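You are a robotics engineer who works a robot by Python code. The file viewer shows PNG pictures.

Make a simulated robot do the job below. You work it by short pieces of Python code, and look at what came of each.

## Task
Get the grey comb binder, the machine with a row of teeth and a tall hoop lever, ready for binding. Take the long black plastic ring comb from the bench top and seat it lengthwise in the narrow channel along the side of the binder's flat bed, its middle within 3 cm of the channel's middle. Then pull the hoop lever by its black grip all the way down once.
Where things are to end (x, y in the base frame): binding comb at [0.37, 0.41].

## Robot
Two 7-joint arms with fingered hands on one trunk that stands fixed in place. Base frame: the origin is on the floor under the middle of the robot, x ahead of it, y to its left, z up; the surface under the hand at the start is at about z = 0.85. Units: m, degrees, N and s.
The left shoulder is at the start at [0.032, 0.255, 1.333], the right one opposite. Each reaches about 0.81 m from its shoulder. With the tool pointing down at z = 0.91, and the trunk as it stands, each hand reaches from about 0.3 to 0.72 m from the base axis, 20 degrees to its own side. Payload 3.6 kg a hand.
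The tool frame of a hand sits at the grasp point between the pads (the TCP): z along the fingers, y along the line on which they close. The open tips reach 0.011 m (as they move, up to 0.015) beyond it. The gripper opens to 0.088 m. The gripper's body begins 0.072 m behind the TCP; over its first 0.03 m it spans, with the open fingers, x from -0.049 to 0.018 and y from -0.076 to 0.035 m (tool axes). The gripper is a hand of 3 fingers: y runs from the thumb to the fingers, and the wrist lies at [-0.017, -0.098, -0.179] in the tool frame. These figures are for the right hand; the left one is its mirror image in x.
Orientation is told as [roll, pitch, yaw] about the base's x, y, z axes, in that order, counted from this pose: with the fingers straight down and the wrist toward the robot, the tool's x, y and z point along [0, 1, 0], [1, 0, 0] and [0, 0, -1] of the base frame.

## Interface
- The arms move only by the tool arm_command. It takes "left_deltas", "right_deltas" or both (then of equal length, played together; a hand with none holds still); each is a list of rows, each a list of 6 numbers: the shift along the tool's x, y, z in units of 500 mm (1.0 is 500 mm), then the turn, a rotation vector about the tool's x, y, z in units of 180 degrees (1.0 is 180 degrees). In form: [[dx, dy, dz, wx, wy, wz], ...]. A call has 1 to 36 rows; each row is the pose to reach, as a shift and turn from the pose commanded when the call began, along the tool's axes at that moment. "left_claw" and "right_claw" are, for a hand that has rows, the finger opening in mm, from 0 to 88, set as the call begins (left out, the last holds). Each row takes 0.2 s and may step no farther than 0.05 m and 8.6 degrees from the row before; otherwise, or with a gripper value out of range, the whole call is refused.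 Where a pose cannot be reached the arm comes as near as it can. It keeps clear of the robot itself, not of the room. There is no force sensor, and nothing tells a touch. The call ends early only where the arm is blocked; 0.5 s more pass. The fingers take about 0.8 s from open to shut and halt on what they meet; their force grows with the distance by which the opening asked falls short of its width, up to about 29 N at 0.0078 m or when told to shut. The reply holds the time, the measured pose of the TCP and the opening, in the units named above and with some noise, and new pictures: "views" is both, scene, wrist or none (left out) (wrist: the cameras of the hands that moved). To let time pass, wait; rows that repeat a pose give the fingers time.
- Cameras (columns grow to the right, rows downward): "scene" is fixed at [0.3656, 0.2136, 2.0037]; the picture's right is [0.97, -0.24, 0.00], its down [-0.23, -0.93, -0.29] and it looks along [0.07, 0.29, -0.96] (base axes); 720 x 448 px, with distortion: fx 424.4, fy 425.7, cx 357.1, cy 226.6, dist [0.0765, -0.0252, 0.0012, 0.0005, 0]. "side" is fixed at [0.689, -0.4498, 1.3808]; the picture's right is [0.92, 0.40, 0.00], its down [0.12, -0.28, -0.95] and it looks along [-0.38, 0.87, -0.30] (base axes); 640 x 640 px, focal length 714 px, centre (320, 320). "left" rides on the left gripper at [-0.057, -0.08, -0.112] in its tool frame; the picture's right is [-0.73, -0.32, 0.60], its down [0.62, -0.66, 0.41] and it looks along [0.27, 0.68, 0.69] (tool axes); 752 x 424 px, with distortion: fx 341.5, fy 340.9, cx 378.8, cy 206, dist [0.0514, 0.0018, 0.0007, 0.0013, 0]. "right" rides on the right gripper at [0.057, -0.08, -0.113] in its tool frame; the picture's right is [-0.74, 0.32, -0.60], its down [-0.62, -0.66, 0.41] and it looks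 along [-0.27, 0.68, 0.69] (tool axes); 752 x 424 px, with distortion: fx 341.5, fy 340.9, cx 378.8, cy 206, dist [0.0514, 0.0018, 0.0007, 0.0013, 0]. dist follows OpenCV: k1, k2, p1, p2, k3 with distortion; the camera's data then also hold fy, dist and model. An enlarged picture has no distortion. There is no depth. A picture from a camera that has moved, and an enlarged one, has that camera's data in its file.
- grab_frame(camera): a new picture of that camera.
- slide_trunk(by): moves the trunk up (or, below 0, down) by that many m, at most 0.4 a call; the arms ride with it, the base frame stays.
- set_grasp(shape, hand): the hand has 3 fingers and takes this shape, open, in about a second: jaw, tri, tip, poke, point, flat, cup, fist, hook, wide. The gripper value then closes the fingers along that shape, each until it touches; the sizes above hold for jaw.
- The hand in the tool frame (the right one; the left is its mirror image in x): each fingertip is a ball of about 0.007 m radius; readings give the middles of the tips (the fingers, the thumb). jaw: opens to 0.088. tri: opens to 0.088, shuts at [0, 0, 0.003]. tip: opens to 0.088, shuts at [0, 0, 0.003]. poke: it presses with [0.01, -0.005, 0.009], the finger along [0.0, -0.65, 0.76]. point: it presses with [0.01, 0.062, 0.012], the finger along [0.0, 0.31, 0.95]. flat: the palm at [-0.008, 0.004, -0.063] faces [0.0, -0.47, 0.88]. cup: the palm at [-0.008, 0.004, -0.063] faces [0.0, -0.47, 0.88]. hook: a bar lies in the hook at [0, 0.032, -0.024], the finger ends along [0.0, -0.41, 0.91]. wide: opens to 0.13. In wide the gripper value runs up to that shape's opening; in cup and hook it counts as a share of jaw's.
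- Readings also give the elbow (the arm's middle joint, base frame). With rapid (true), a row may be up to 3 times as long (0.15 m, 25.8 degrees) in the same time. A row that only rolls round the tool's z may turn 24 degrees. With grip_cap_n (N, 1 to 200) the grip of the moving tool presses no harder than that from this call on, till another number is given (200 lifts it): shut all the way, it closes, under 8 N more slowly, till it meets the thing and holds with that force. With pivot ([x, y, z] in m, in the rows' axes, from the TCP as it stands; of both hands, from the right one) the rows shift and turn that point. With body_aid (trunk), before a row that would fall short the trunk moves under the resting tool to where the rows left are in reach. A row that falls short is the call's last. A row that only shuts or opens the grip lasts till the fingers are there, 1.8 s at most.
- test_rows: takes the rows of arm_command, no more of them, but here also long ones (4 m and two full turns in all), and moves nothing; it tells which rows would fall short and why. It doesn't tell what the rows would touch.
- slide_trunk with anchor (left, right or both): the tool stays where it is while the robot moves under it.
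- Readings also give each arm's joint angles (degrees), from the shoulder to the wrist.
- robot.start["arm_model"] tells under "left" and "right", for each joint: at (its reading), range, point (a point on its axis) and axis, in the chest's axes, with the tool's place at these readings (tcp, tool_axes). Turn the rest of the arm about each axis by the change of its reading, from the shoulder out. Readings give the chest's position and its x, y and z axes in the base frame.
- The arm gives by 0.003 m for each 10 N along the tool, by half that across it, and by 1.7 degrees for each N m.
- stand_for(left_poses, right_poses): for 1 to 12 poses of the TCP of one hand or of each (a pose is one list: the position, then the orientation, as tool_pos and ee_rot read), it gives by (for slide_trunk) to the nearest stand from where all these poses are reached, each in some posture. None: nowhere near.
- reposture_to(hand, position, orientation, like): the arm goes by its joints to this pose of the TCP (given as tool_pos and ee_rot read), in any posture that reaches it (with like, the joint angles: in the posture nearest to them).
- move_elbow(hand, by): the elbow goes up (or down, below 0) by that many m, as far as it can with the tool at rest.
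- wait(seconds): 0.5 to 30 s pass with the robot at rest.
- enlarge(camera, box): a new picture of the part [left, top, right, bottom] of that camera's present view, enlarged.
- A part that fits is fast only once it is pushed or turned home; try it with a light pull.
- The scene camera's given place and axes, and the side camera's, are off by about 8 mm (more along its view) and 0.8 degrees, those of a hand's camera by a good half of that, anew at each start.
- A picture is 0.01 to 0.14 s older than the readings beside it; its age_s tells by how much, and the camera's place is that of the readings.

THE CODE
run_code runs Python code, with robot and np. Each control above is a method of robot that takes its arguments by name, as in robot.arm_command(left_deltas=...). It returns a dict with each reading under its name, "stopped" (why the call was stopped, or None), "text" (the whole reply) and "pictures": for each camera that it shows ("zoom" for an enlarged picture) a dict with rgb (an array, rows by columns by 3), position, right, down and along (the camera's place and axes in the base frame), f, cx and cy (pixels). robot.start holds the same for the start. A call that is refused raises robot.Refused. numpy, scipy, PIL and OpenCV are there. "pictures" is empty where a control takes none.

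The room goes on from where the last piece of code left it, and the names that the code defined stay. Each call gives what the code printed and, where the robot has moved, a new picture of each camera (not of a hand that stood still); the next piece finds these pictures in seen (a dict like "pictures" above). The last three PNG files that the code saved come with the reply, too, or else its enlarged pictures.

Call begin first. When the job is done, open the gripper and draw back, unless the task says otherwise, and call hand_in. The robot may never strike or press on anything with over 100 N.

Request:
begin()

```text
The code runs in /workdir/runs/start0.
t: 0.0
left_tool_pos: [0.3572, 0.4474, 1.3379]
left_ee_rot: [-0.1, 0.2, 0.0]
left_width: 0.0878
left_shape: jaw
left_fingertips: [[-0.0108, 0.0509, 0.0031], [0.0103, 0.0511, 0.0035], [0.0004, -0.0512, 0.0016]]
left_joint angles: [10.2, 87.6, 32.6, 118.4, 90.0, -94.4, 27.1]
left_elbow: [0.0552, 0.5686, 1.3399]
right_tool_pos: [0.4472, 0.0565, 1.292]
right_ee_rot: [-0.1, 0.1, 0.0]
right_width: 0.0881
right_shape: jaw
right_fingertips: [[0.0097, 0.0515, 0.004], [-0.0096, 0.0508, 0.0025], [-0.0007, -0.0515, 0.0012]]
right_joint angles: [113.9, 4.5, -88.2, 94.2, -104.8, 91.7, -90.7]
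right_elbow: [0.3248, -0.2482, 1.4524]
trunk travel left (down, up): [-0.475, 0.282]
chest position: [0.0155, 0.0023, 1.3328]
chest axes: [[0.9994, -0.0003, -0.0334], [0.0002, 1.0, -0.0015], [0.0334, 0.0015, 0.9994]]
at 0 s; pictures: scene, right, left, side
```

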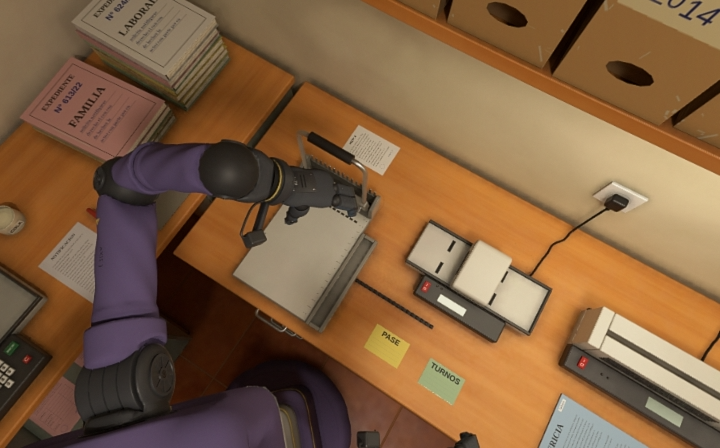

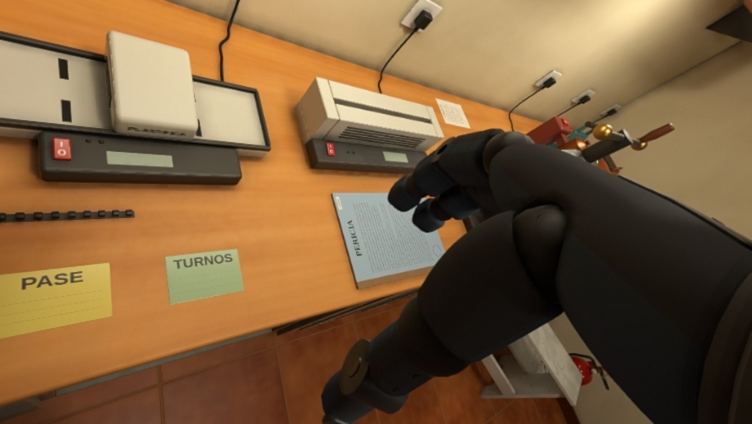

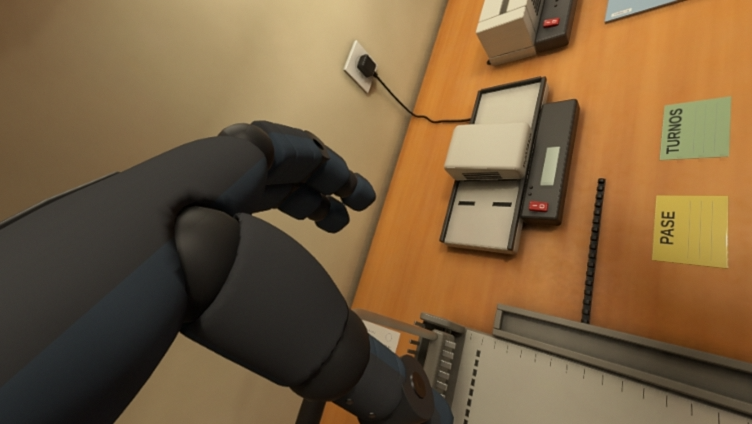

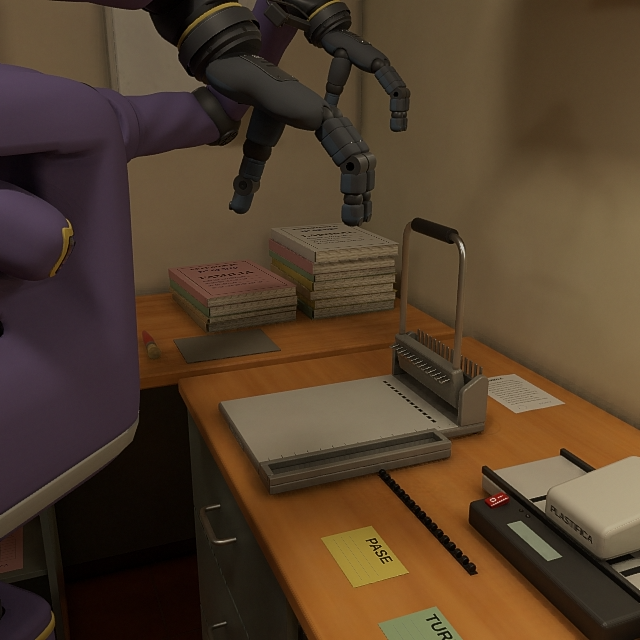

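```python
print(robot.start.keys())
for k,v in robot.start['pictures'].items():
    print(k,{a:b for a,b in v.items() if a!='rgb'})
print(robot.start['arm_model'])
from PIL import Image
r=robot.enlarge(camera='scene',box=[220,110,460,350]); Image.fromarray(r['pictures']['zoom']['rgb']).save('a.png'); z1=r['pictures']['zoom']
print({a:b for a,b in z1.items() if a!='rgb'}, z1['rgb'].shape)
r=robot.enlarge(camera='side',box=[200,300,520,620]); Image.fromarray(r['pictures']['zoom']['rgb']).save('b.png'); z2=r['pictures']['zoom']
print({a:b for a,b in z2.items() if a!='rgb'}, z2['rgb'].shape)
r=robot.enlarge(camera='side',box=[340,200,580,440]); Image.fromarray(r['pictures']['zoom']['rgb']).save('c.png'); z3=r['pictures']['zoom']
print({a:b for a,b in z3.items() if a!='rgb'}, z3['rgb'].shape)
```

```text
dict_keys(['stopped', 'text', 't', 'left_tool_pos', 'left_ee_rot', 'left_width', 'left_shape', 'left_fingertips', 'left_joint angles', 'left_elbow', 'right_tool_pos', 'right_ee_rot', 'right_width', 'right_shape', 'right_fingertips', 'right_joint angles', 'right_elbow', 'trunk travel left (down, up)', 'chest position', 'chest axes', 'pictures', 'arm_model'])
scene {'position': array([0.3656, 0.2136, 2.0037]), 'right': array([ 0.9716, -0.2366,  0.    ]), 'down': array([-0.2261, -0.9286, -0.2944]), 'along': array([ 0.0697,  0.286 , -0.9557]), 'f': 424.4, 'cx': 357.1, 'cy': 226.6, 'fy': 425.7, 'dist': array([ 0.0765, -0.0252,  0.0012,  0.0005,  0.    ]), 'model': 'radial', 'age_s': 0.078}
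right {'position': array([0.3684, 0.1139, 1.4045]), 'right': array([ 0.3207, -0.7346,  0.598 ]), 'down': array([-0.6653, -0.6241, -0.4099]), 'along': array([ 0.6743, -0.2663, -0.6888]), 'f': 341.5, 'cx': 378.8, 'cy': 206.0, 'fy': 340.9, 'dist': array([0.0514, 0.0018, 0.0007, 0.0013, 0.    ]), 'model': 'radial', 'age_s': 0.031}
left {'position': array([0.2788, 0.39  , 1.4521]), 'right': array([-0.3205, -0.7356, -0.5968]), 'down': array([-0.6649,  0.6235, -0.4114]), 'along': array([ 0.6747,  0.2649, -0.6889]), 'f': 341.5, 'cx': 378.8, 'cy': 206.0, 'fy': 340.9, 'dist': array([0.0514, 0.0018, 0.0007, 0.0013, 0.    ]), 'model': 'radial', 'age_s': 0.034}
side {'position': array([ 0.689 , -0.4498,  1.3808]), 'right': array([0.9178, 0.3971, 0.    ]), 'down': array([ 0.1208, -0.2792, -0.9526]), 'along': array([-0.3783,  0.8743, -0.3042]), 'f': 714.5, 'cx': 320.0, 'cy': 320.0, 'age_s': 0.079}
{'left': {'at': [10.2, 87.6, 32.58, 118.37, 90.0, -94.43, 27.1], 'range': [[-66.0, 170.0], [-23.0, 147.0], [-147.0, 147.0], [2.0, 144.0], [-164.0, 164.0], [-115.0, 115.0], [-172.0, 172.0]], 'point': [[0.0169, 0.1846, 0.001], [0.0169, 0.2526, 0.0011], [0.0176, 0.3461, -0.0026], [0.0406, 0.565, 0.0086], [0.11, 0.5489, 0.0739], [0.2355, 0.4596, 0.1949], [0.2701, 0.4597, 0.1521]], 'axis': [[0.0001, -1.0, -0.0015], [0.9838, -0.0002, 0.1794], [-0.0075, -0.9992, 0.0397], [0.6808, -0.0342, -0.7317], [-0.6409, 0.4558, -0.6176], [-0.3546, -0.8894, -0.2884], [-0.6293, -0.0011, 0.7772]], 'slides': [False, False, False, False, False, False, False], 'tcp': [0.3395, 0.4432, 0.0194], 'tool_axes': [[0.0006, 1.0, 0.0019], [0.9994, -0.0007, 0.0348], [0.0348, 0.0019, -0.9994]]}, 'right': {'at': [113.91, 4.49, -88.18, 94.24, -104.82, 91.67, -90.7], 'range': [[-66.0, 170.0], [-23.0, 147.0], [-147.0, 147.0], [2.0,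 144.0], [-164.0, 164.0], [-115.0, 115.0], [-172.0, 172.0]], 'point': [[0.0169, -0.1886, 0.0005], [0.0169, -0.2566, 0.0004], [0.1022, -0.264, 0.0384], [0.3027, -0.2522, 0.1289], [0.3285, -0.1602, 0.1438], [0.3268, 0.0355, 0.1501], [0.3614, 0.0356, 0.1074]], 'axis': [[0.0001, -1.0, -0.0015], [0.4074, 0.0014, -0.9132], [0.9104, -0.0789, 0.406], [-0.4095, -0.033, 0.9117], [-0.0089, 0.9994, 0.0322], [-0.7772, 0.0134, -0.6291], [0.6292, 0.0015, -0.7773]], 'slides': [False, False, False, False, False, False, False], 'tcp': [0.4307, 0.0526, -0.0253], 'tool_axes': [[0.0, 1.0, 0.002], [0.9994, -0.0001, 0.0347], [0.0347, 0.002, -0.9994]]}}
{'position': array([0.3656, 0.2136, 2.0037]), 'right': array([ 0.9716, -0.2366,  0.    ]), 'down': array([-0.2261, -0.9286, -0.2944]), 'along': array([ 0.0697,  0.286 , -0.9557]), 'f': 803.0, 'cx': 391.8, 'cy': 218.8, 'age_s': 0.078} (450, 720, 3)
{'position': array([ 0.689 , -0.4498,  1.3808]), 'right': array([0.9178, 0.3971, 0.    ]), 'down': array([ 0.1208, -0.2792, -0.9526]), 'along': array([-0.3783,  0.8743, -0.3042]), 'f': 1429.0, 'cx': 240.0, 'cy': 40.0, 'age_s': 0.079} (640, 640, 3)
{'position': array([ 0.689 , -0.4498,  1.3808]), 'right': array([0.9178, 0.3971, 0.    ]), 'down': array([ 0.1208, -0.2792, -0.9526]), 'along': array([-0.3783,  0.8743, -0.3042]), 'f': 1905.4, 'cx': -53.3, 'cy': 320.0, 'age_s': 0.079} (640, 640, 3)
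at 0 s; pictures: a.png, b.png, c.png
```

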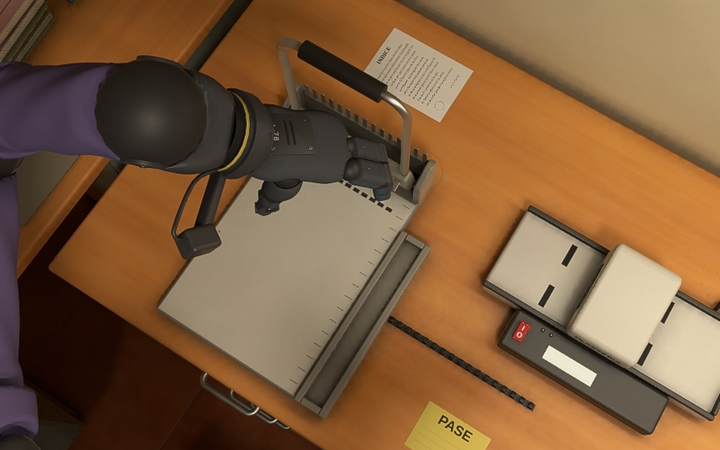

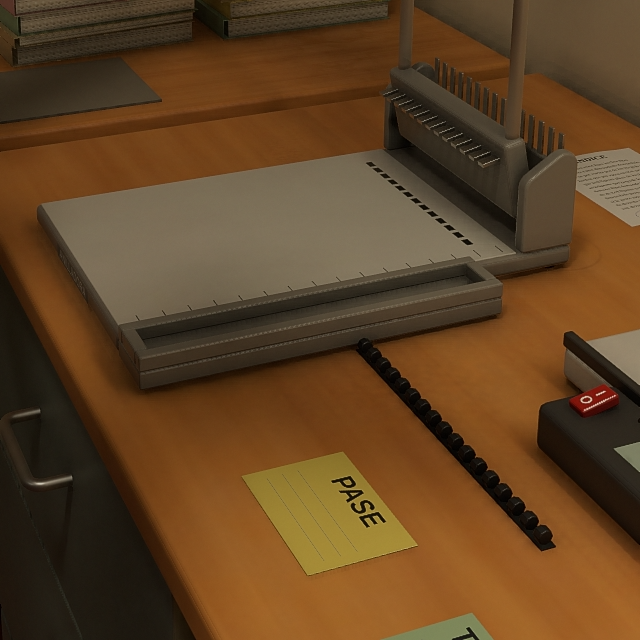

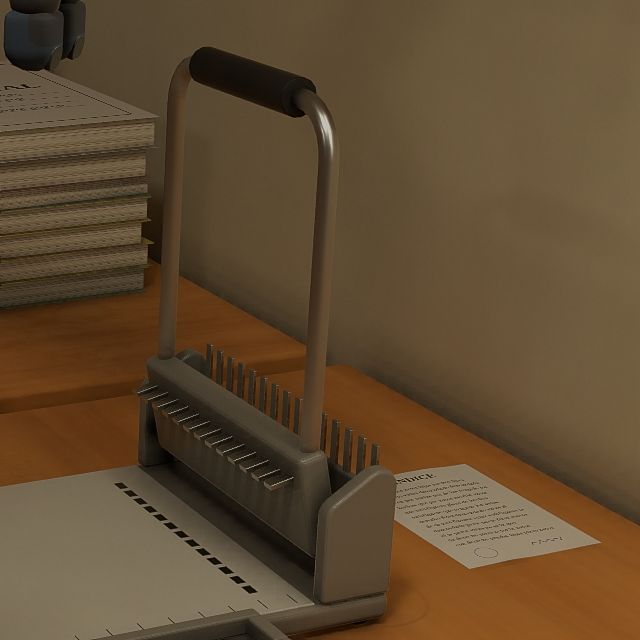

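```python
import cv2
from scipy.spatial.transform import Rotation as Rot
np.set_printoptions(precision=4,suppress=True)
def ray(c,u,v):
    fx=c['f']; fy=c.get('fy',fx)
    if 'dist' in c:
        K=np.array([[fx,0,c['cx']],[0,fy,c['cy']],[0,0,1]])
        x,y=cv2.undistortPoints(np.array([[[u,v]]],float),K,np.array(c['dist'],float))[0,0]
    else: x,y=(u-c['cx'])/fx,(v-c['cy'])/fy
    d=np.array(c['right'])*x+np.array(c['down'])*y+np.array(c['along'])
    return np.array(c['position']),d/np.linalg.norm(d)
def onz(c,u,v,z):
    o,d=ray(c,u,v); return o+d*(z-o[2])/d[2]
def tri(*obs):
    A=np.zeros((3,3));b=np.zeros(3);rs=[]
    for c,u,v in obs:
        o,d=ray(c,u,v);M=np.eye(3)-np.outer(d,d);A+=M;b+=M@o;rs.append((o,M))
    p=np.linalg.solve(A,b)
    return p,np.array([np.linalg.norm(M@(p-o)) for o,M in rs])
def proj(c,p):
    q=np.array(p)-np.array(c['position'])
    q=np.array([q@c['right'],q@c['down'],q@c['along']])
    fx=c['f']; fy=c.get('fy',fx)
    K=np.array([[fx,0,c['cx']],[0,fy,c['cy']],[0,0,1]])
    uv,_=cv2.projectPoints(q.reshape(1,3),np.zeros(3),np.zeros(3),K,np.array(c.get('dist',np.zeros(5)),float))
    return uv[0,0]
P0=robot.start['pictures']
print('comb free end',tri((z1,533,407),(z2,546,540),(P0['left'],602,180),(P0['right'],134,213)))
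print('comb binder end',tri((z1,390,319),(z2,364,345),(P0['left'],585,322)))
print('chan near outer top',tri((z1,325,414),(z2,139,370)))
print('chan far outer top',tri((z1,431,247),(z2,502,280),(P0['left'],497,305)))
print('chan far inner(bed) top',tri((z1,403,230),(z2,474,256)))
print('chan near inner top',tri((z1,295,398),(z2,120,324)))
print('bed near-left',tri((z1,159,306),(z2,39,205)))
print('grip L',tri((z1,302,50),(z3,200,64)))
print('grip R',tri((z1,383,92),(z3,303,97)))
print('hoop base R',tri((z1,404,178),(z3,311,452)))
print('PASE corner',tri((z1,431,401),(z2,343,452),(P0['left'],653,261)))
print('PASE corner2',tri((z1,491,439),(z2,417,545),(P0['left'],656,196),(P0['right'],109,263)))
```

```text
comb free end (array([0.5764, 0.2407, 0.8638]), array([0.0035, 0.0049, 0.0072, 0.0128]))
comb binder end (array([0.4115, 0.4095, 0.8667]), array([0.0009, 0.0013, 0.0004]))
chan near outer top (array([0.292 , 0.3006, 0.878 ]), array([0.0014, 0.0014]))
chan far outer top (array([0.4891, 0.4946, 0.8924]), array([0.0035, 0.0015, 0.0035]))
chan far inner(bed) top (array([0.4595, 0.5263, 0.8928]), array([0.0013, 0.0013]))
chan near inner top (array([0.2595, 0.3309, 0.8901]), array([0.0007, 0.0007]))
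bed near-left (array([0.0946, 0.5012, 0.8802]), array([0.0022, 0.0022]))
grip L (array([0.3713, 0.6837, 1.1743]), array([0.0024, 0.0024]))
grip R (array([0.4513, 0.611 , 1.1727]), array([0.001, 0.001]))
hoop base R (array([0.4728, 0.5756, 0.9724]), array([0.002, 0.002]))
PASE corner (array([0.4385, 0.2873, 0.8603]), array([0.0025, 0.0021, 0.0027]))
PASE corner2 (array([0.5093, 0.2133, 0.8602]), array([0.0038, 0.0043, 0.0061, 0.0116]))
at 0 s; pictures: none, as the robot has not moved
```

```python
R0=np.array([[0,1,0],[1,0,0],[0,0,-1]],float).T
def Rm(rpy): return Rot.from_euler('xyz',rpy,degrees=True).as_matrix()@R0
def rpy_of(R): return Rot.from_matrix(R@R0.T).as_euler('xyz',degrees=True)
last=dict(robot.start)
CMD={h:(np.array(last[h+'_tool_pos']),Rm(last[h+'_ee_rot'])) for h in('left','right')}
def meas(h,r=None):
    r=r or last
    return np.array(r[h+'_tool_pos']),Rm(r[h+'_ee_rot'])
def interp(a,b,step=0.03,ang=6):
    (p0,Ra),(p1,Rb)=a,b
    rv=Rot.from_matrix(Ra.T@Rb).as_rotvec()
    n=max(1,int(np.ceil(max(np.linalg.norm(p1-p0)/step,np.degrees(np.linalg.norm(rv))/ang))))
    return [(p0+(p1-p0)*t,Ra@Rot.from_rotvec(rv*t).as_matrix()) for t in np.arange(1,n+1)/n]
def rows_of(base,poses):
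    p0,Ra=base
    return [[float(x) for x in np.r_[Ra.T@(p-p0)/0.5,Rot.from_matrix(Ra.T@R).as_rotvec()/np.pi]] for p,R in poses]
def show(r,h):
    print('t',r['t'],h,np.array(r[h+'_tool_pos']),r[h+'_ee_rot'],'w',r[h+'_width'],'J',r[h+'_joint angles'],'elb',r[h+'_elbow'],'stopped',r['stopped'])
def play(h,poses,claw=None,views='none',quiet=False,**kw):
    global last
    for i in range(0,len(poses),36):
        ch=poses[i:i+36]
        a={h+'_deltas':rows_of(CMD[h],ch),'views':views}
        if claw is not None: a[h+'_claw']=claw
        r=robot.arm_command(**a,**kw); last=r
        CMD[h]=ch[-1]
        if not quiet: show(r,h)
        if r['stopped']:
            print(r['text']); CMD[h]=meas(h); break
    return r
def go(h,p,rpy=None,step=0.03,ang=6,**kw):
    R=CMD[h][1] if rpy is None else (Rm(rpy) if np.ndim(rpy)==1 else rpy)
    return play(h,interp(CMD[h],(np.array(p,float),R),step,ang),**kw)
def test(h,way):
    r=robot.test_rows(**{h+'_deltas':rows_of(CMD[h],[(np.array(p,float),Rm(o) if np.ndim(o)==1 else o) for p,o in way])})
    print(r['text'])
test('left',[([0.45,0.36,1.15],[0,0,0]),([0.494,0.325,1.0],[0,0,45]),([0.494,0.325,0.86],[0,0,45]),([0.494,0.325,0.98],[0,0,45]),([0.37,0.41,0.98],[0,0,-45]),([0.37,0.41,0.89],[0,0,-45])])
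print(robot.stand_for(left_poses=[[0.494,0.325,0.86,0,0,45],[0.37,0.41,0.89,0,0,-45]])['text'])
```

```text
every row is in reach
left fingertips at the last pose, as now bent (base frame): [[0.4, 0.366, 0.889], [0.414, 0.38, 0.889], [0.335, 0.445, 0.891]]
by: 0.0
at 0 s; pictures: scene, side
```

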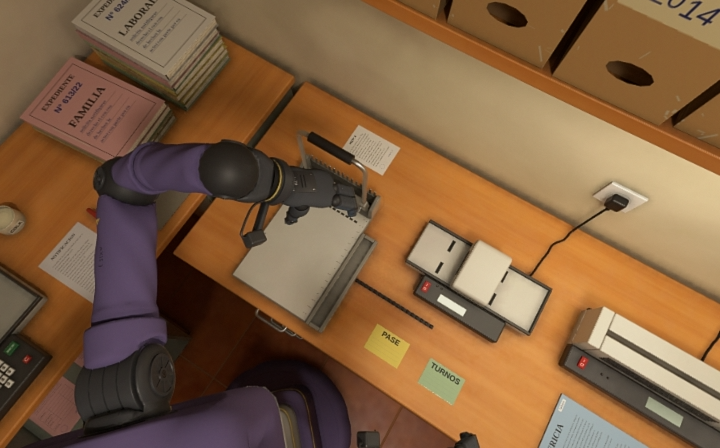

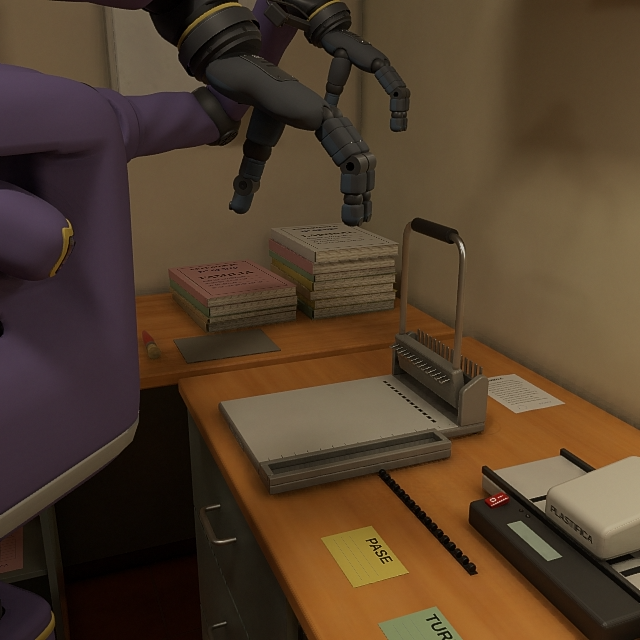

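```python
go('right',[0.42,-0.10,1.29])
V={}
def snap(name,cam='left',save=True):
    r=robot.grab_frame(camera=cam); c=r['pictures'][cam]
    h=cam if cam in('left','right') else 'left'
    c=dict(c); c['tcp']=meas(h,r) if h+'_tool_pos' in r else meas(h)
    V[name]=c
    if save: Image.fromarray(c['rgb']).save(name+'.png')
    return c
V['s0']=dict(P0['left']); V['s0']['tcp']=meas('left',robot.start)
go('left',[0.36,0.45,1.12],[0,0,0]); snap('v1')
go('left',[0.36,0.47,1.08],[0,0,-45]); snap('v2')
```

```text
t 2.3 right [ 0.4182 -0.1013  1.2887] [-0.1, 0.1, 0.0] w 0.0881 J [114.0, 34.0, -86.4, 121.5, -102.9, 92.4, -93.1] elb [0.2844, -0.4059, 1.4383] stopped None
t 5.0 left [0.3612 0.4486 1.122 ] [-0.1, 0.2, -0.1] w 0.0878 J [-10.7, 52.1, 32.3, 128.9, 57.2, -87.8, 13.8] elb [0.016, 0.5091, 1.1554] stopped None
t 7.1 left [0.3606 0.4687 1.0803] [0.2, 0.0, -44.8] w 0.0878 J [-8.8, 56.2, 27.9, 107.1, 85.7, -84.2, -41.6] elb [0.0288, 0.5189, 1.1681] stopped None
at 7 s; pictures: scene, right, left, side, v1.png, v2.png
```

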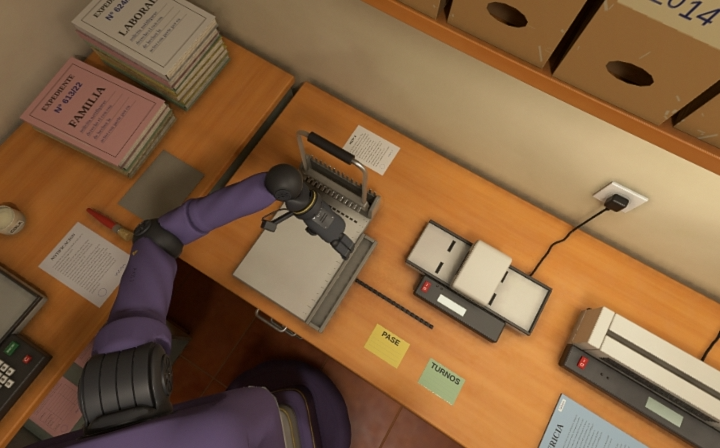

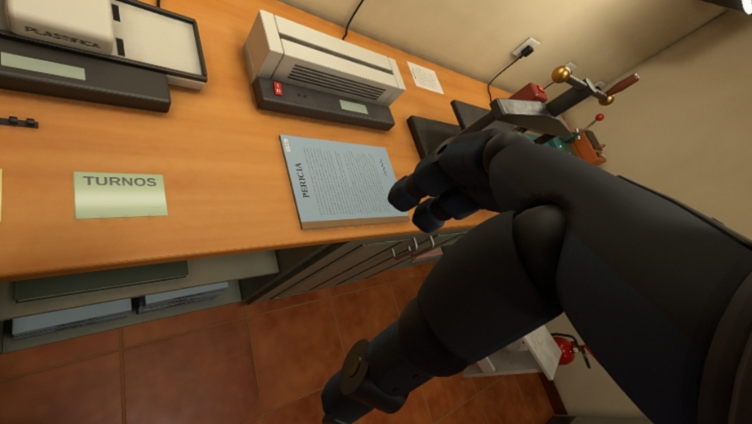

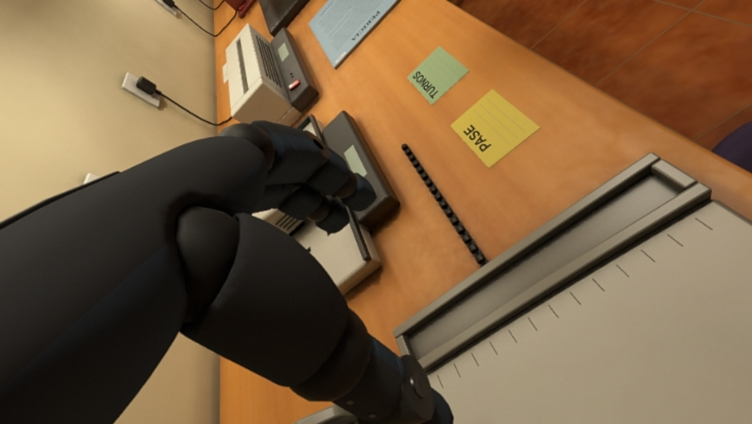

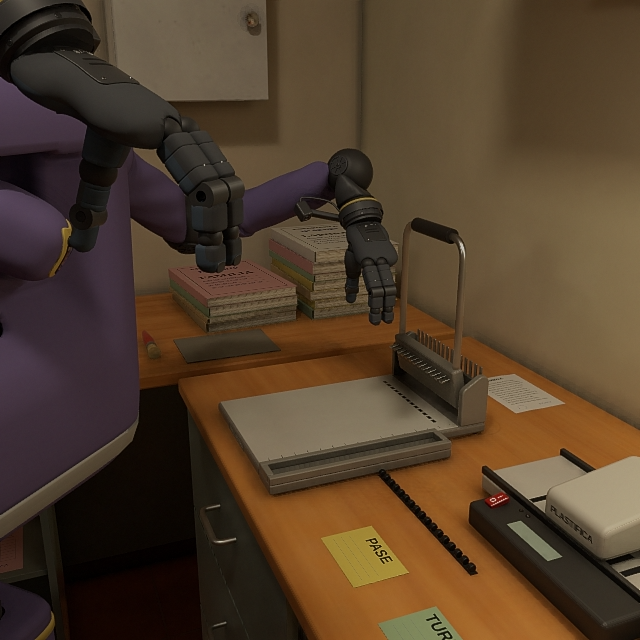

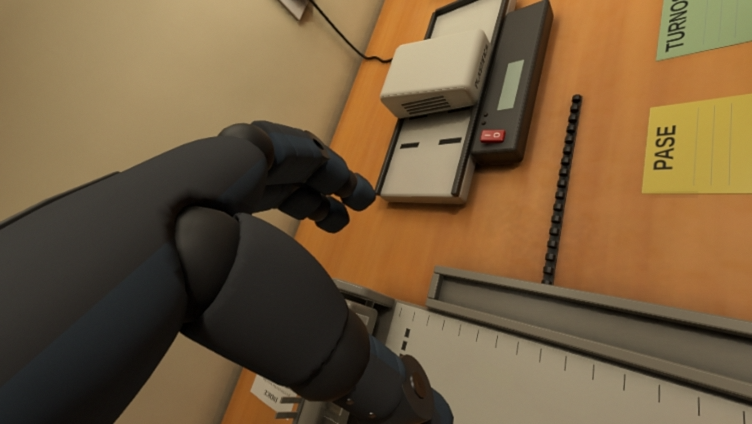

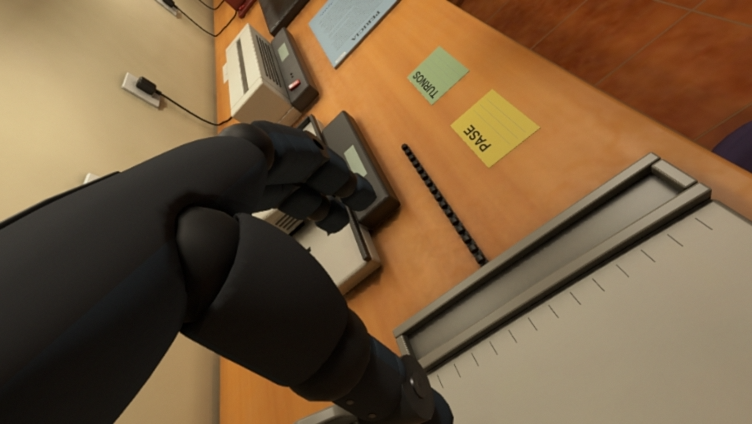

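```python
go('left',[0.38,0.33,1.08],[0,0,0]); snap('v3')
go('left',[0.42,0.33,1.10],[0,0,45]); snap('v4')
go('left',[0.494,0.325,1.0],[0,0,45]); snap('v5')
```

```text
t 9.3 left [0.3798 0.3288 1.0822] [0.2, 0.0, -0.2] w 0.0878 J [3.6, 46.6, 1.1, 137.4, 37.0, -91.6, 31.5] elb [0.0685, 0.4829, 1.1217] stopped None
t 11.2 left [0.4214 0.3283 1.1009] [0.2, -0.3, 45.0] w 0.0878 J [40.5, 53.1, -40.3, 129.7, 29.8, -115.6, 88.5] elb [0.1776, 0.4918, 1.1902] stopped None
t 12.5 left [0.494  0.3241 1.0031] [0.1, -0.3, 44.9] w 0.0878 J [39.5, 44.1, -48.7, 106.6, 18.7, -97.7, 85.7] elb [0.1944, 0.4549, 1.1554] stopped None
at 13 s; pictures: scene, left, side, v3.png, v4.png, v5.png
```

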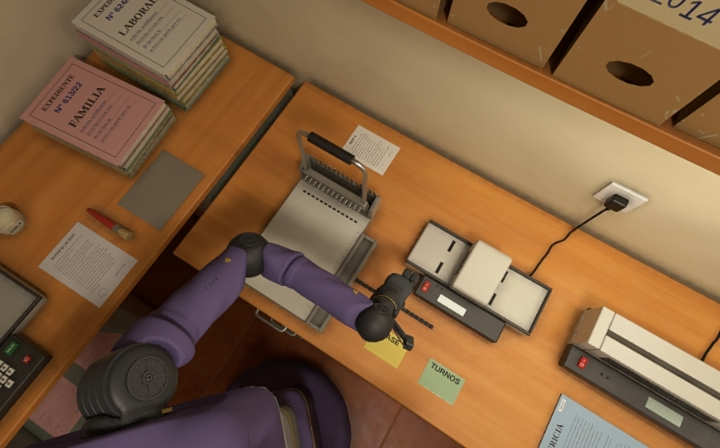

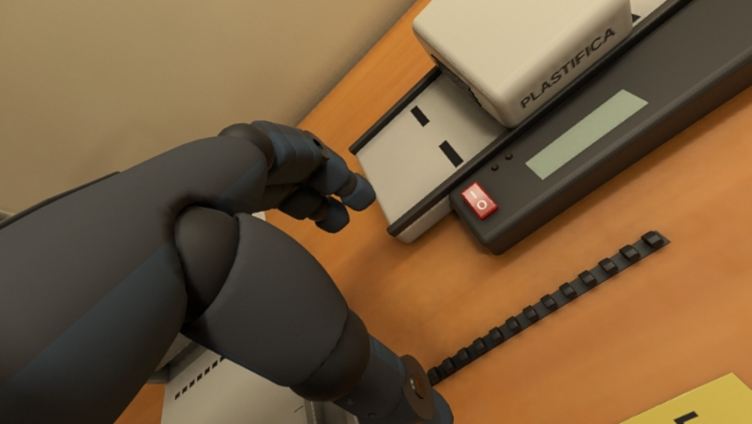

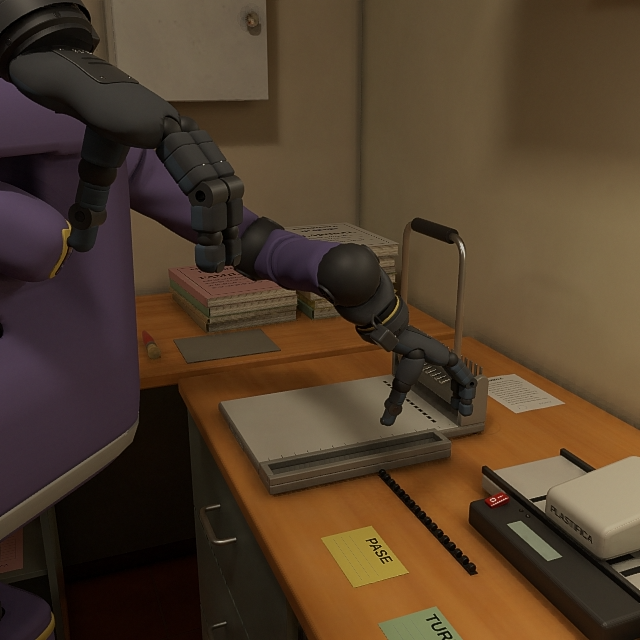

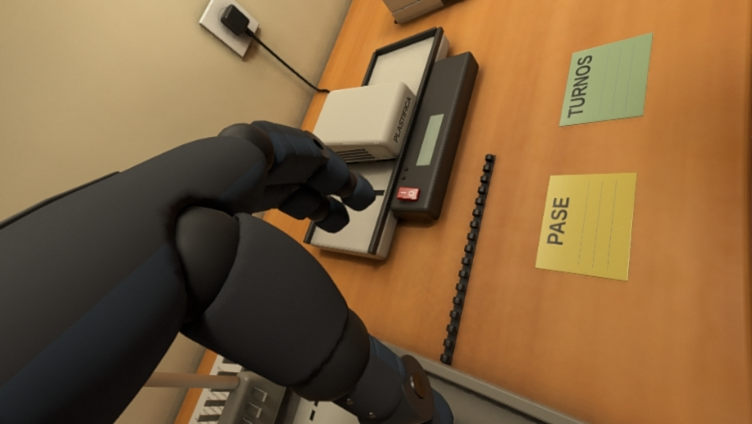

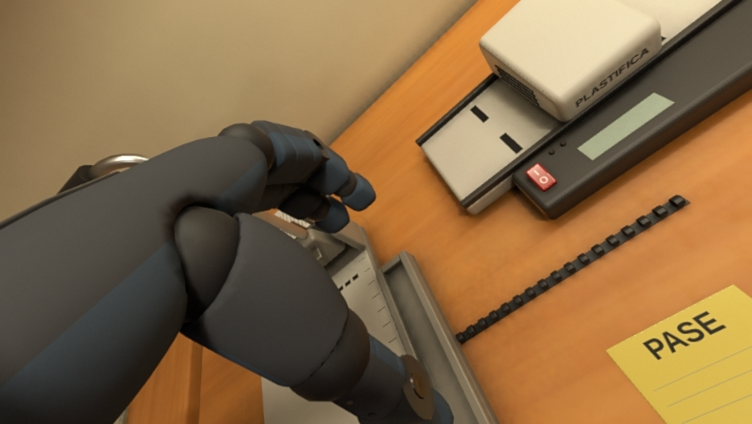

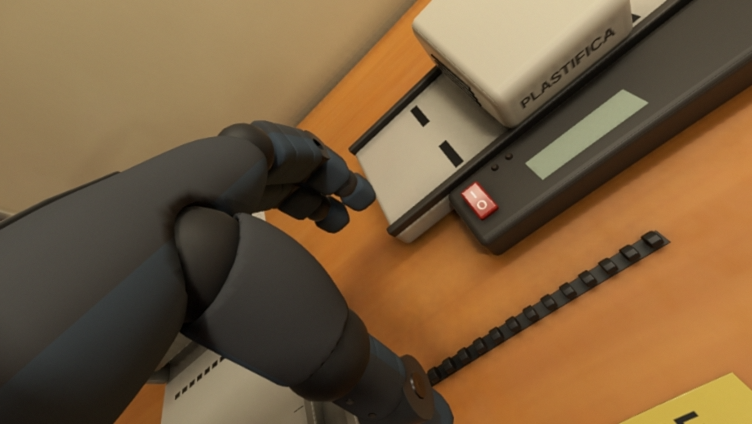

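```python
from scipy.optimize import least_squares
V['scene']=dict(P0['scene']); V['side']=dict(P0['side'])
OBS={
'PA':{'s0':(653,261),'v1':(642,193),'v2':(489,167),'v3':(535,267),'v4':(606,350),'scene':(377,324),'side':(372,526)},
'PB':{'s0':(656,196),'v1':(650,107),'v2':(451,125),'v3':(550,175),'v4':(735,284),'v5':(731,373),'scene':(410,345),'side':(409,572)},
'PC':{'s0':(728,196),'v2':(492,89),'v3':(636,172),'scene':(397,368),'side':(354,587)},
'PD':{'s0':(729,268),'v2':(540,127),'v3':(628,280),'scene':(364,346),'side':(321,538)},
'TA':{'s0':(660,160),'v1':(657,60),'v2':(431,104),'v3':(560,126),'scene':(431,358),'side':(436,607)},
'TB':{'s0':(665,104),'v2':(407,77),'v3':(572,54),'scene':(465,380)},
'TC':{'s0':(731,96),'v2':(439,46),'v3':(652,33),'scene':(452,405)},
'TD':{'s0':(729,156),'v2':(469,71),'v3':(643,116),'scene':(418,382),'side':(379,624)},
'L1':{'v5':(526,163),'v4':(577,148),'v3':(416,165),'v1':(497,109),'side':(520,520),'scene':(442,293)},
'L2':{'v5':(624,89),'v4':(654,93),'v3':(431,116),'v1':(508,64),'side':(562,557),'scene':(466,308)},
'L3':{'v5':(648,102),'v4':(674,103),'v3':(443,114),'v1':(524,60),'side':(546,561),'scene':(462,316)},
'L4':{'v5':(543,180),'v4':(593,160),'v3':(429,165),'v1':(513,108),'side':(507,524),'scene':(437,301)},
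}
def refine(c,uv,w=3):
    g=c['rgb'][:,:,1].astype(np.float32)
    p=cv2.cornerSubPix(g,np.array([[uv]],np.float32),(w,w),(-1,-1),(3,40,0.01))[0,0]
    return p if np.linalg.norm(p-uv)<2 else np.array(uv,float)
OB={k:{v:refine(V[v],uv) for v,uv in d.items()} for k,d in OBS.items()}
def corr(c,x):
    # x: 6 params in camera axes
    A=np.array([c['right'],c['down'],c['along']]).T
    u,s,vt=np.linalg.svd(A);A=u@vt
    d=dict(c); d['position']=np.array(c['position'])+A@x[:3]
    B=A@Rot.from_rotvec(x[3:]).as_matrix()
    d['right'],d['down'],d['along']=B.T
    return d
def camof(v): return v if v in('scene','side') else 'left'
def BA(OB,extra=None):
    names=list(OB); wv=sorted({v for d in OB.values() for v in d if camof(v)=='left'})
    X0=np.array([tri(*[(V[v],*uv) for v,uv in OB[k].items()])[0] for k in names])
    def unpack(x):
        C={'left':x[0:6],'scene':x[6:12],'side':x[12:18]}
        J={v:x[18+6*i:24+6*i] for i,v in enumerate(wv)}
        return C,J,x[18+6*len(wv):].reshape(-1,3)
    def f(x):
        C,J,X=unpack(x); res=[]
        cams={v:corr(V[v],C[camof(v)]+J.get(v,0)) for v in wv+['scene','side']}
        for k,p in zip(names,X):
            for v,uv in OB[k].items(): res+=list((proj(cams[v],p)-uv)/0.5)
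        res+=list(C['left']/np.r_[[0.003]*3,[0.006]*3])+list(C['scene']/np.r_[0.005,0.005,0.01,[0.01]*3])+list(C['side']/np.r_[0.005,0.005,0.01,[0.01]*3])
        for v in wv: res+=list(J[v]/np.r_[[0.0004]*3,[0.0015]*3])
        zs=np.array([p[2] for k,p in zip(names,X) if k[0] in'PT']); res+=list((zs-zs.mean())/0.0002)
        if extra: res+=list(extra(C,dict(zip(names,X))))
        return np.array(res)
    s=least_squares(f,np.r_[np.zeros(18+6*len(wv)),X0.ravel()],loss='soft_l1',x_scale=0.003)
    C,J,X=unpack(s.x)
    cov=np.linalg.inv(s.jac.T@s.jac); sd=unpack(np.sqrt(np.diag(cov)))
    print('rms',np.sqrt(np.mean(s.fun**2)))
    for k in C: print(k,C[k][:3],np.degrees(C[k][3:]),'sd',sd[0][k][:3])
    for k,p,e in zip(names,X,sd[2]): print(k,p,e)
    return C,J,dict(zip(names,X))
C,J,X=BA(OB)
```

```text
rms 0.5942515273953886
left [ 0.0005 -0.0039  0.0012] [-0.0773  0.184   0.1753] sd [0.0021 0.002  0.0022]
scene [ 0.0003  0.0001 -0.002 ] [-0.0914  0.0406 -0.5536] sd [0.0046 0.0045 0.0058]
side [-0.0029  0.001  -0.01  ] [-0.3237  0.1368  0.1673] sd [0.0042 0.0039 0.0046]
PA [0.44   0.2845 0.8534] [0.001  0.001  0.0035]
PB [0.5104 0.2143 0.8533] [0.0012 0.0012 0.0035]
PC [0.4613 0.1658 0.8534] [0.0014 0.0014 0.0034]
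PD [0.3913 0.2355 0.8534] [0.0012 0.0013 0.0035]
TA [0.5532 0.1711 0.8534] [0.0014 0.0014 0.0035]
TB [0.6233 0.1013 0.8534] [0.0018 0.0018 0.0035]
TC [0.574  0.0525 0.8534] [0.0019 0.002  0.0035]
TD [0.5043 0.1221 0.8533] [0.0015 0.0016 0.0034]
L1 [0.6177 0.3175 0.8876] [0.0012 0.0011 0.0035]
L2 [0.6708 0.2646 0.887 ] [0.0014 0.0013 0.0035]
L3 [0.6568 0.2505 0.8867] [0.0014 0.0013 0.0035]
L4 [0.6037 0.3036 0.8869] [0.0011 0.0011 0.0035]
at 13 s; pictures: none, as the robot has not moved
```

```python
def cc(c,cam): return corr(c,C[cam])
def CV(v): return corr(V[v],C[camof(v)]+J.get(v,0))
def projN(c,P):
    q=P-np.array(c['position']); q=q@np.array([c['right'],c['down'],c['along']]).T
    fx=c['f']; fy=c.get('fy',fx); K=np.array([[fx,0,c['cx']],[0,fy,c['cy']],[0,0,1]])
    uv,_=cv2.projectPoints(q.reshape(-1,3),np.zeros(3),np.zeros(3),K,np.array(c.get('dist',np.zeros(5)),float))
    return uv[:,0]
# bench frame: a along channel (toward wall), b along comb (to the left)
A_=np.array([1,1,0])/2**.5; B_=np.array([-1,1,0])/2**.5
def ab(p): return np.array([p@A_,p@B_,p[2]])
def W(a,b,z): return a*A_+b*B_+np.array([0,0,z])
def ortho(c,a0,a1,b0,b1,z,res=0.0004,grid=0.02):
    aa=np.arange(a0,a1,res); bb=np.arange(b1,b0,-res)
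    AA,BB=np.meshgrid(aa,bb)
    P=AA.reshape(-1,1)*A_+BB.reshape(-1,1)*B_+np.array([0,0,z])
    uv=projN(c,P).reshape(len(bb),len(aa),2).astype(np.float32)
    im=cv2.remap(c['rgb'],uv[...,0],uv[...,1],cv2.INTER_CUBIC)
    im=np.ascontiguousarray((255*(im/255.)**0.7).astype(np.uint8))
    for a in np.arange(np.ceil(a0/grid)*grid,a1,grid):
        x=int(round((a-a0)/res)); cv2.line(im,(x,0),(x,8),(0,255,255),1); cv2.putText(im,'%.2f'%a,(x-14,20),0,0.35,(0,255,255))
    for b in np.arange(np.ceil(b0/grid)*grid,b1,grid):
        y=int(round((b1-b)/res)); cv2.line(im,(0,y),(8,y),(0,255,255),1); cv2.putText(im,'%.2f'%b,(10,y+4),0,0.35,(0,255,255))
    return im
print(ab(np.array([0.37,0.41,0])))
for nm,obs in {'chan near outer':[('v2',653,153),('side',269,485),('scene',319,331)],
 'chan far outer':[('v2',394,332),('v1',436,266),('s0',497,305),('v4',404,251),('side',451,440)],
 'comb end':[('v5',655,239),('v4',679,201),('v3',490,157),('v1',577,98),('v2',405,147)],
 'comb spine end':[('v5',665,235),('v4',686,198),('v3',490,154.5),('v1',577,95)],
 'comb b end':[('v4',461,338),('v3',446,359),('side',382,472)]}.items():
    p,e=tri(*[(CV(v),u,w) for v,u,w in obs]); print(nm,p,ab(p),e)
ims=[ortho(CV(v),0.40,0.72,-0.01,0.07,0.885) for v in('v2','v1','side','scene')]
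Image.fromarray(np.vstack(ims)).save('a.png')
ims=[ortho(CV(v),0.54,0.62,-0.26,0.02,0.859) for v in('v3','v4','v5','side','scene')]
Image.fromarray(np.hstack(ims)).save('b.png')
r=robot.enlarge(camera='side',box=[400,490,510,600]); Image.fromarray(r['pictures']['zoom']['rgb']).save('c.png')
```

```text
[0.5515 0.0283 0.    ]
chan near outer [0.2903 0.2946 0.8736] [0.4135 0.003  0.8736] [0.0033 0.0024 0.004 ]
chan far outer [0.4908 0.4941 0.8814] [0.6964 0.0023 0.8814] [0.0016 0.0016 0.0021 0.0016 0.0023]
comb end [0.5762 0.2442 0.8562] [ 0.5801 -0.2347  0.8562] [0.0002 0.0002 0.0004 0.0002 0.0005]
comb spine end [0.5798 0.2408 0.8555] [ 0.5803 -0.2397  0.8555] [0.0009 0.0008 0.0013 0.0004]
comb b end [0.4132 0.4064 0.8585] [ 0.5796 -0.0048  0.8585] [0.0002 0.0007 0.0009]
at 13 s; pictures: a.png, b.png, c.png
```

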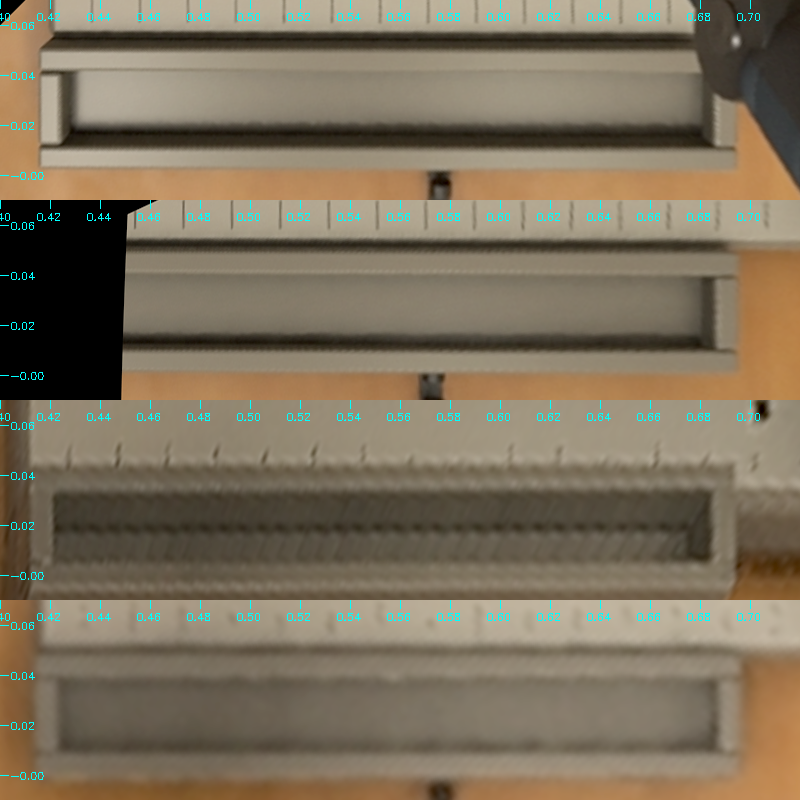

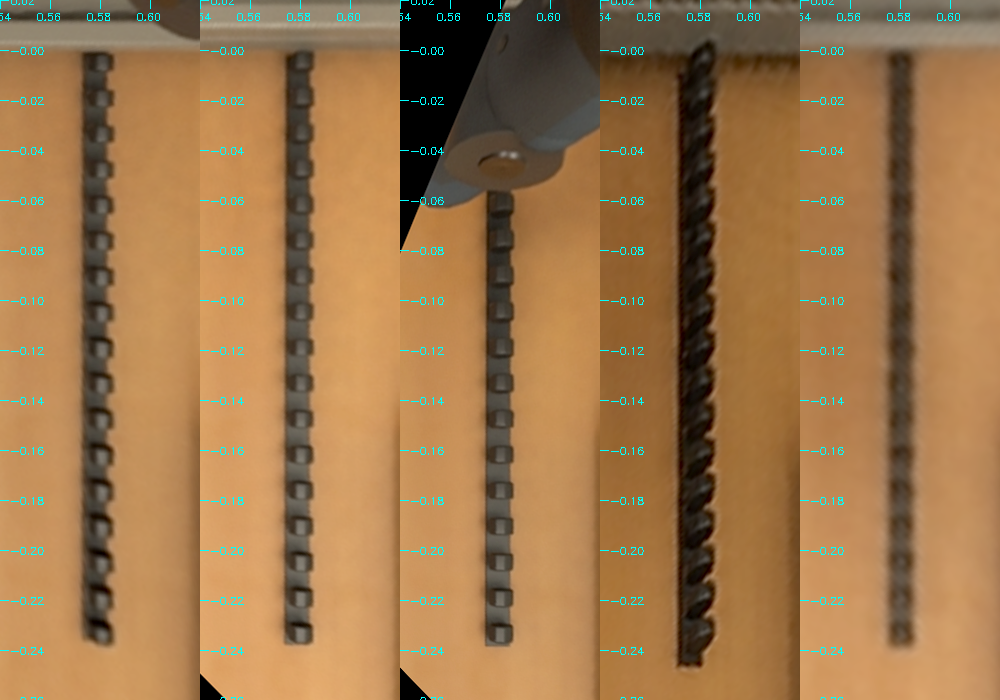

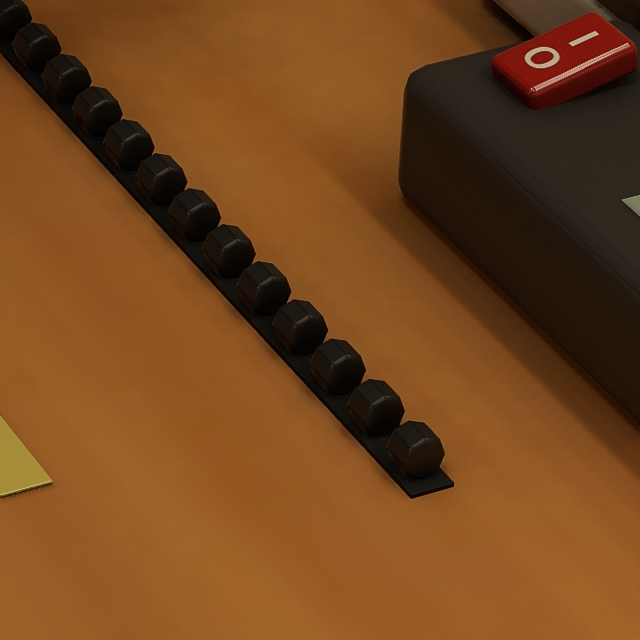

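```python
for w in (45,10,28):
    r=play('left',[CMD['left']]*5,claw=w,quiet=True); print(w,r['left_width'],r['left_fingertips'])
pc=W(0.580,-0.1195,0)
go('left',[pc[0],pc[1],0.90],[0,0,45],step=0.02)
r=robot.wait(seconds=0.5); last=r; show(r,'left'); print(r['left_fingertips'], CMD['left'][0])
def tips(r=None,h='left'):
    r=r or last; p,R=meas(h,r); return np.array(r[h+'_fingertips'])@R.T+p
def zoom(cam,p,half,name,marks=(),gamma=0.6):
    if cam in ('scene','side'): c0=CV(cam)
    else: c0=cc(robot.grab_frame(camera=cam)['pictures'][cam],cam) if cam in C else robot.grab_frame(camera=cam)['pictures'][cam]
    u,v=proj(c0,p); H,Wd=c0['rgb'].shape[:2]
    u=min(max(u,half),Wd-half); v=min(max(v,half),H-half)
    z=robot.enlarge(camera=cam,box=[int(u-half),int(v-half),int(u+half),int(v+half)])['pictures']['zoom']
    z=cc(z,cam) if cam in C else z
    im=np.ascontiguousarray((255*(z['rgb']/255.)**gamma).astype(np.uint8))
    for m in marks:
        q,rad=m
        uv=proj(z,q); dist=(q-z['position'])@z['along']
        cv2.circle(im,(int(round(uv[0])),int(round(uv[1]))),max(1,int(round(rad*z['f']/dist))),(0,255,0),1)
    Image.fromarray(im).save(name); return z
zz=zoom('side',W(0.58,-0.12,0.885),55,'a.png',[(t,0.007) for t in tips()]+[(W(0.58,-0.1195,0.8585),0.005)])
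snap('v6',save=False)
zz=zoom('left',meas('left')[0]-[0,0,0.02],110,'b.png',[(t,0.007) for t in tips()]+[(W(0.58,-0.1195,0.8585),0.005)])
```

```text
45 0.0443 [[-0.0106, 0.0308, 0.0023], [0.01, 0.0303, 0.003], [-0.0004, -0.0306, 0.0035]]
10 0.01 [[-0.01, 0.0123, 0.0027], [0.0097, 0.0118, 0.0034], [0.0002, -0.0134, 0.002]]
28 0.0269 [[-0.0101, 0.021, 0.0026], [0.0101, 0.0211, 0.0031], [0.0007, -0.0215, 0.0021]]
t 19.9 left [0.4954 0.3247 0.9025] [0.1, -0.4, 44.8] w 0.0269 J [33.4, 39.9, -53.0, 93.5, 11.0, -83.6, 89.4] elb [0.1821, 0.437, 1.1256] stopped None
t 20.4 left [0.4953 0.3247 0.9023] [0.0, -0.2, 44.9] w 0.0269 J [33.4, 39.9, -53.0, 93.5, 11.1, -83.6, 89.4] elb [0.1821, 0.437, 1.1256] stopped None
[[-0.0101, 0.021, 0.0026], [0.0101, 0.0211, 0.0031], [0.0007, -0.0215, 0.0021]] [0.4946 0.3256 0.9   ]
at 20 s; pictures: scene, left, side, a.png, b.png
```

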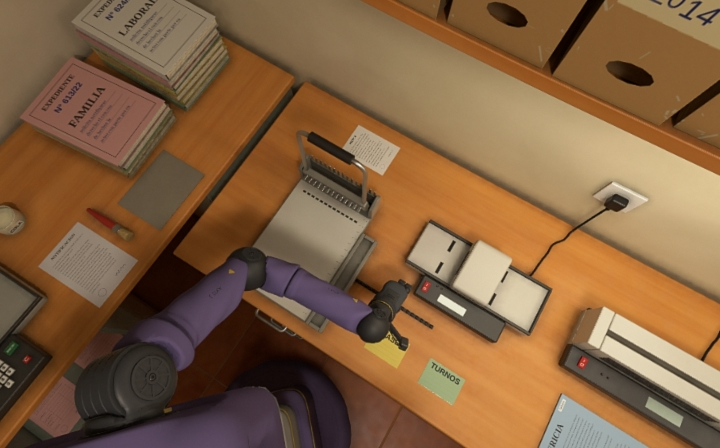

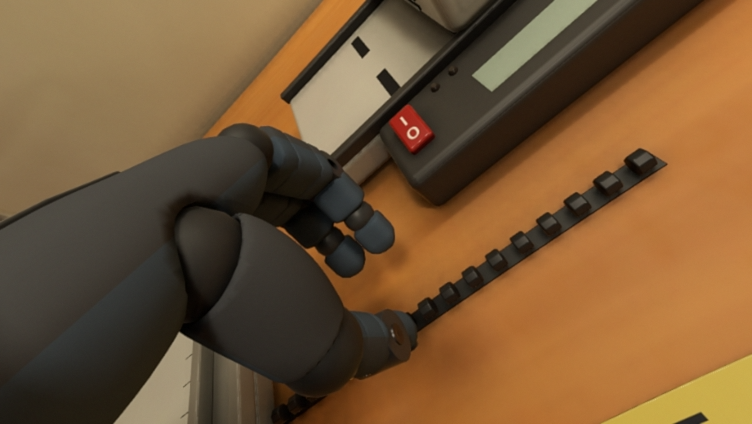

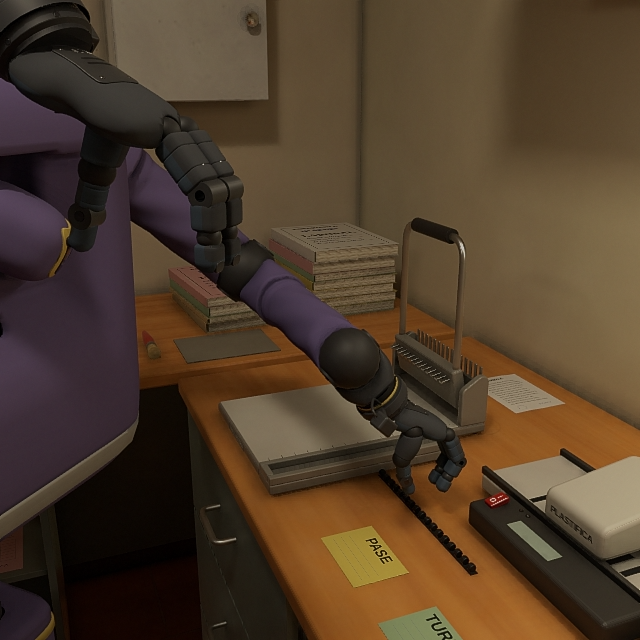

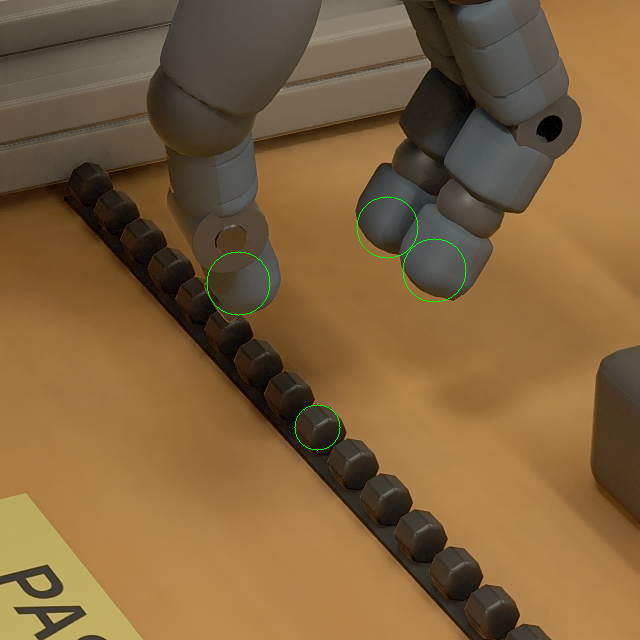

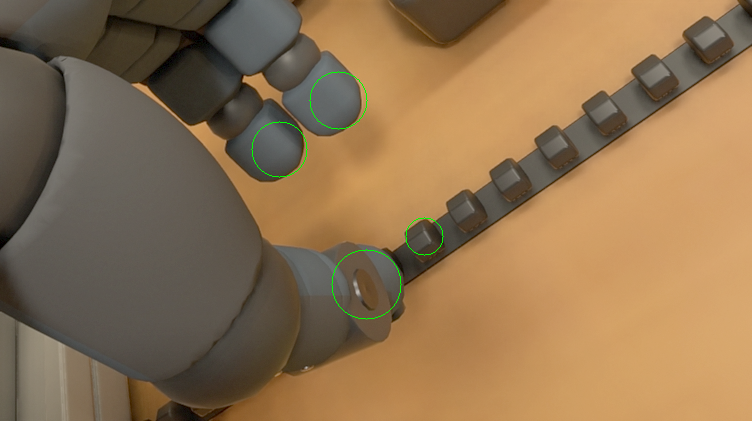

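```python
def gom(h,p,rpy=None,**kw):
    # aim so that the measured pose comes to p (removes the steady offset)
    off=CMD[h][0]-meas(h)[0]
    return go(h,np.array(p)+off,rpy,**kw)
gom('left',[pc[0],pc[1],0.872],step=0.01)
gom('left',[pc[0],pc[1],0.8645],step=0.003)
r=robot.wait(seconds=0.5); last=r; show(r,'left'); print(r['left_fingertips'], CMD['left'][0])
zz=zoom('side',W(0.58,-0.12,0.875),55,'a.png',[(t,0.007) for t in tips()])
zz=zoom('left',meas('left')[0],90,'b.png',[(t,0.007) for t in tips()])
```

```text
t 21.5 left [0.495  0.3249 0.8721] [0.1, -0.2, 44.9] w 0.0269 J [31.9, 37.7, -53.8, 88.2, 8.7, -79.3, 90.4] elb [0.1784, 0.4285, 1.1164] stopped None
t 22.3 left [0.4949 0.3248 0.8649] [0.0, -0.2, 44.9] w 0.0269 J [31.4, 37.2, -54.0, 87.0, 8.0, -78.1, 90.7] elb [0.1773, 0.425, 1.1138] stopped None
t 22.8 left [0.4948 0.3247 0.865 ] [0.0, -0.2, 44.9] w 0.0269 J [31.4, 37.3, -54.0, 87.1, 8.1, -78.1, 90.7] elb [0.1773, 0.425, 1.1138] stopped None
[[-0.0101, 0.021, 0.0026], [0.0101, 0.0211, 0.0031], [0.0007, -0.0215, 0.0021]] [0.4936 0.3273 0.8621]
at 23 s; pictures: scene, left, side, a.png, b.png
```

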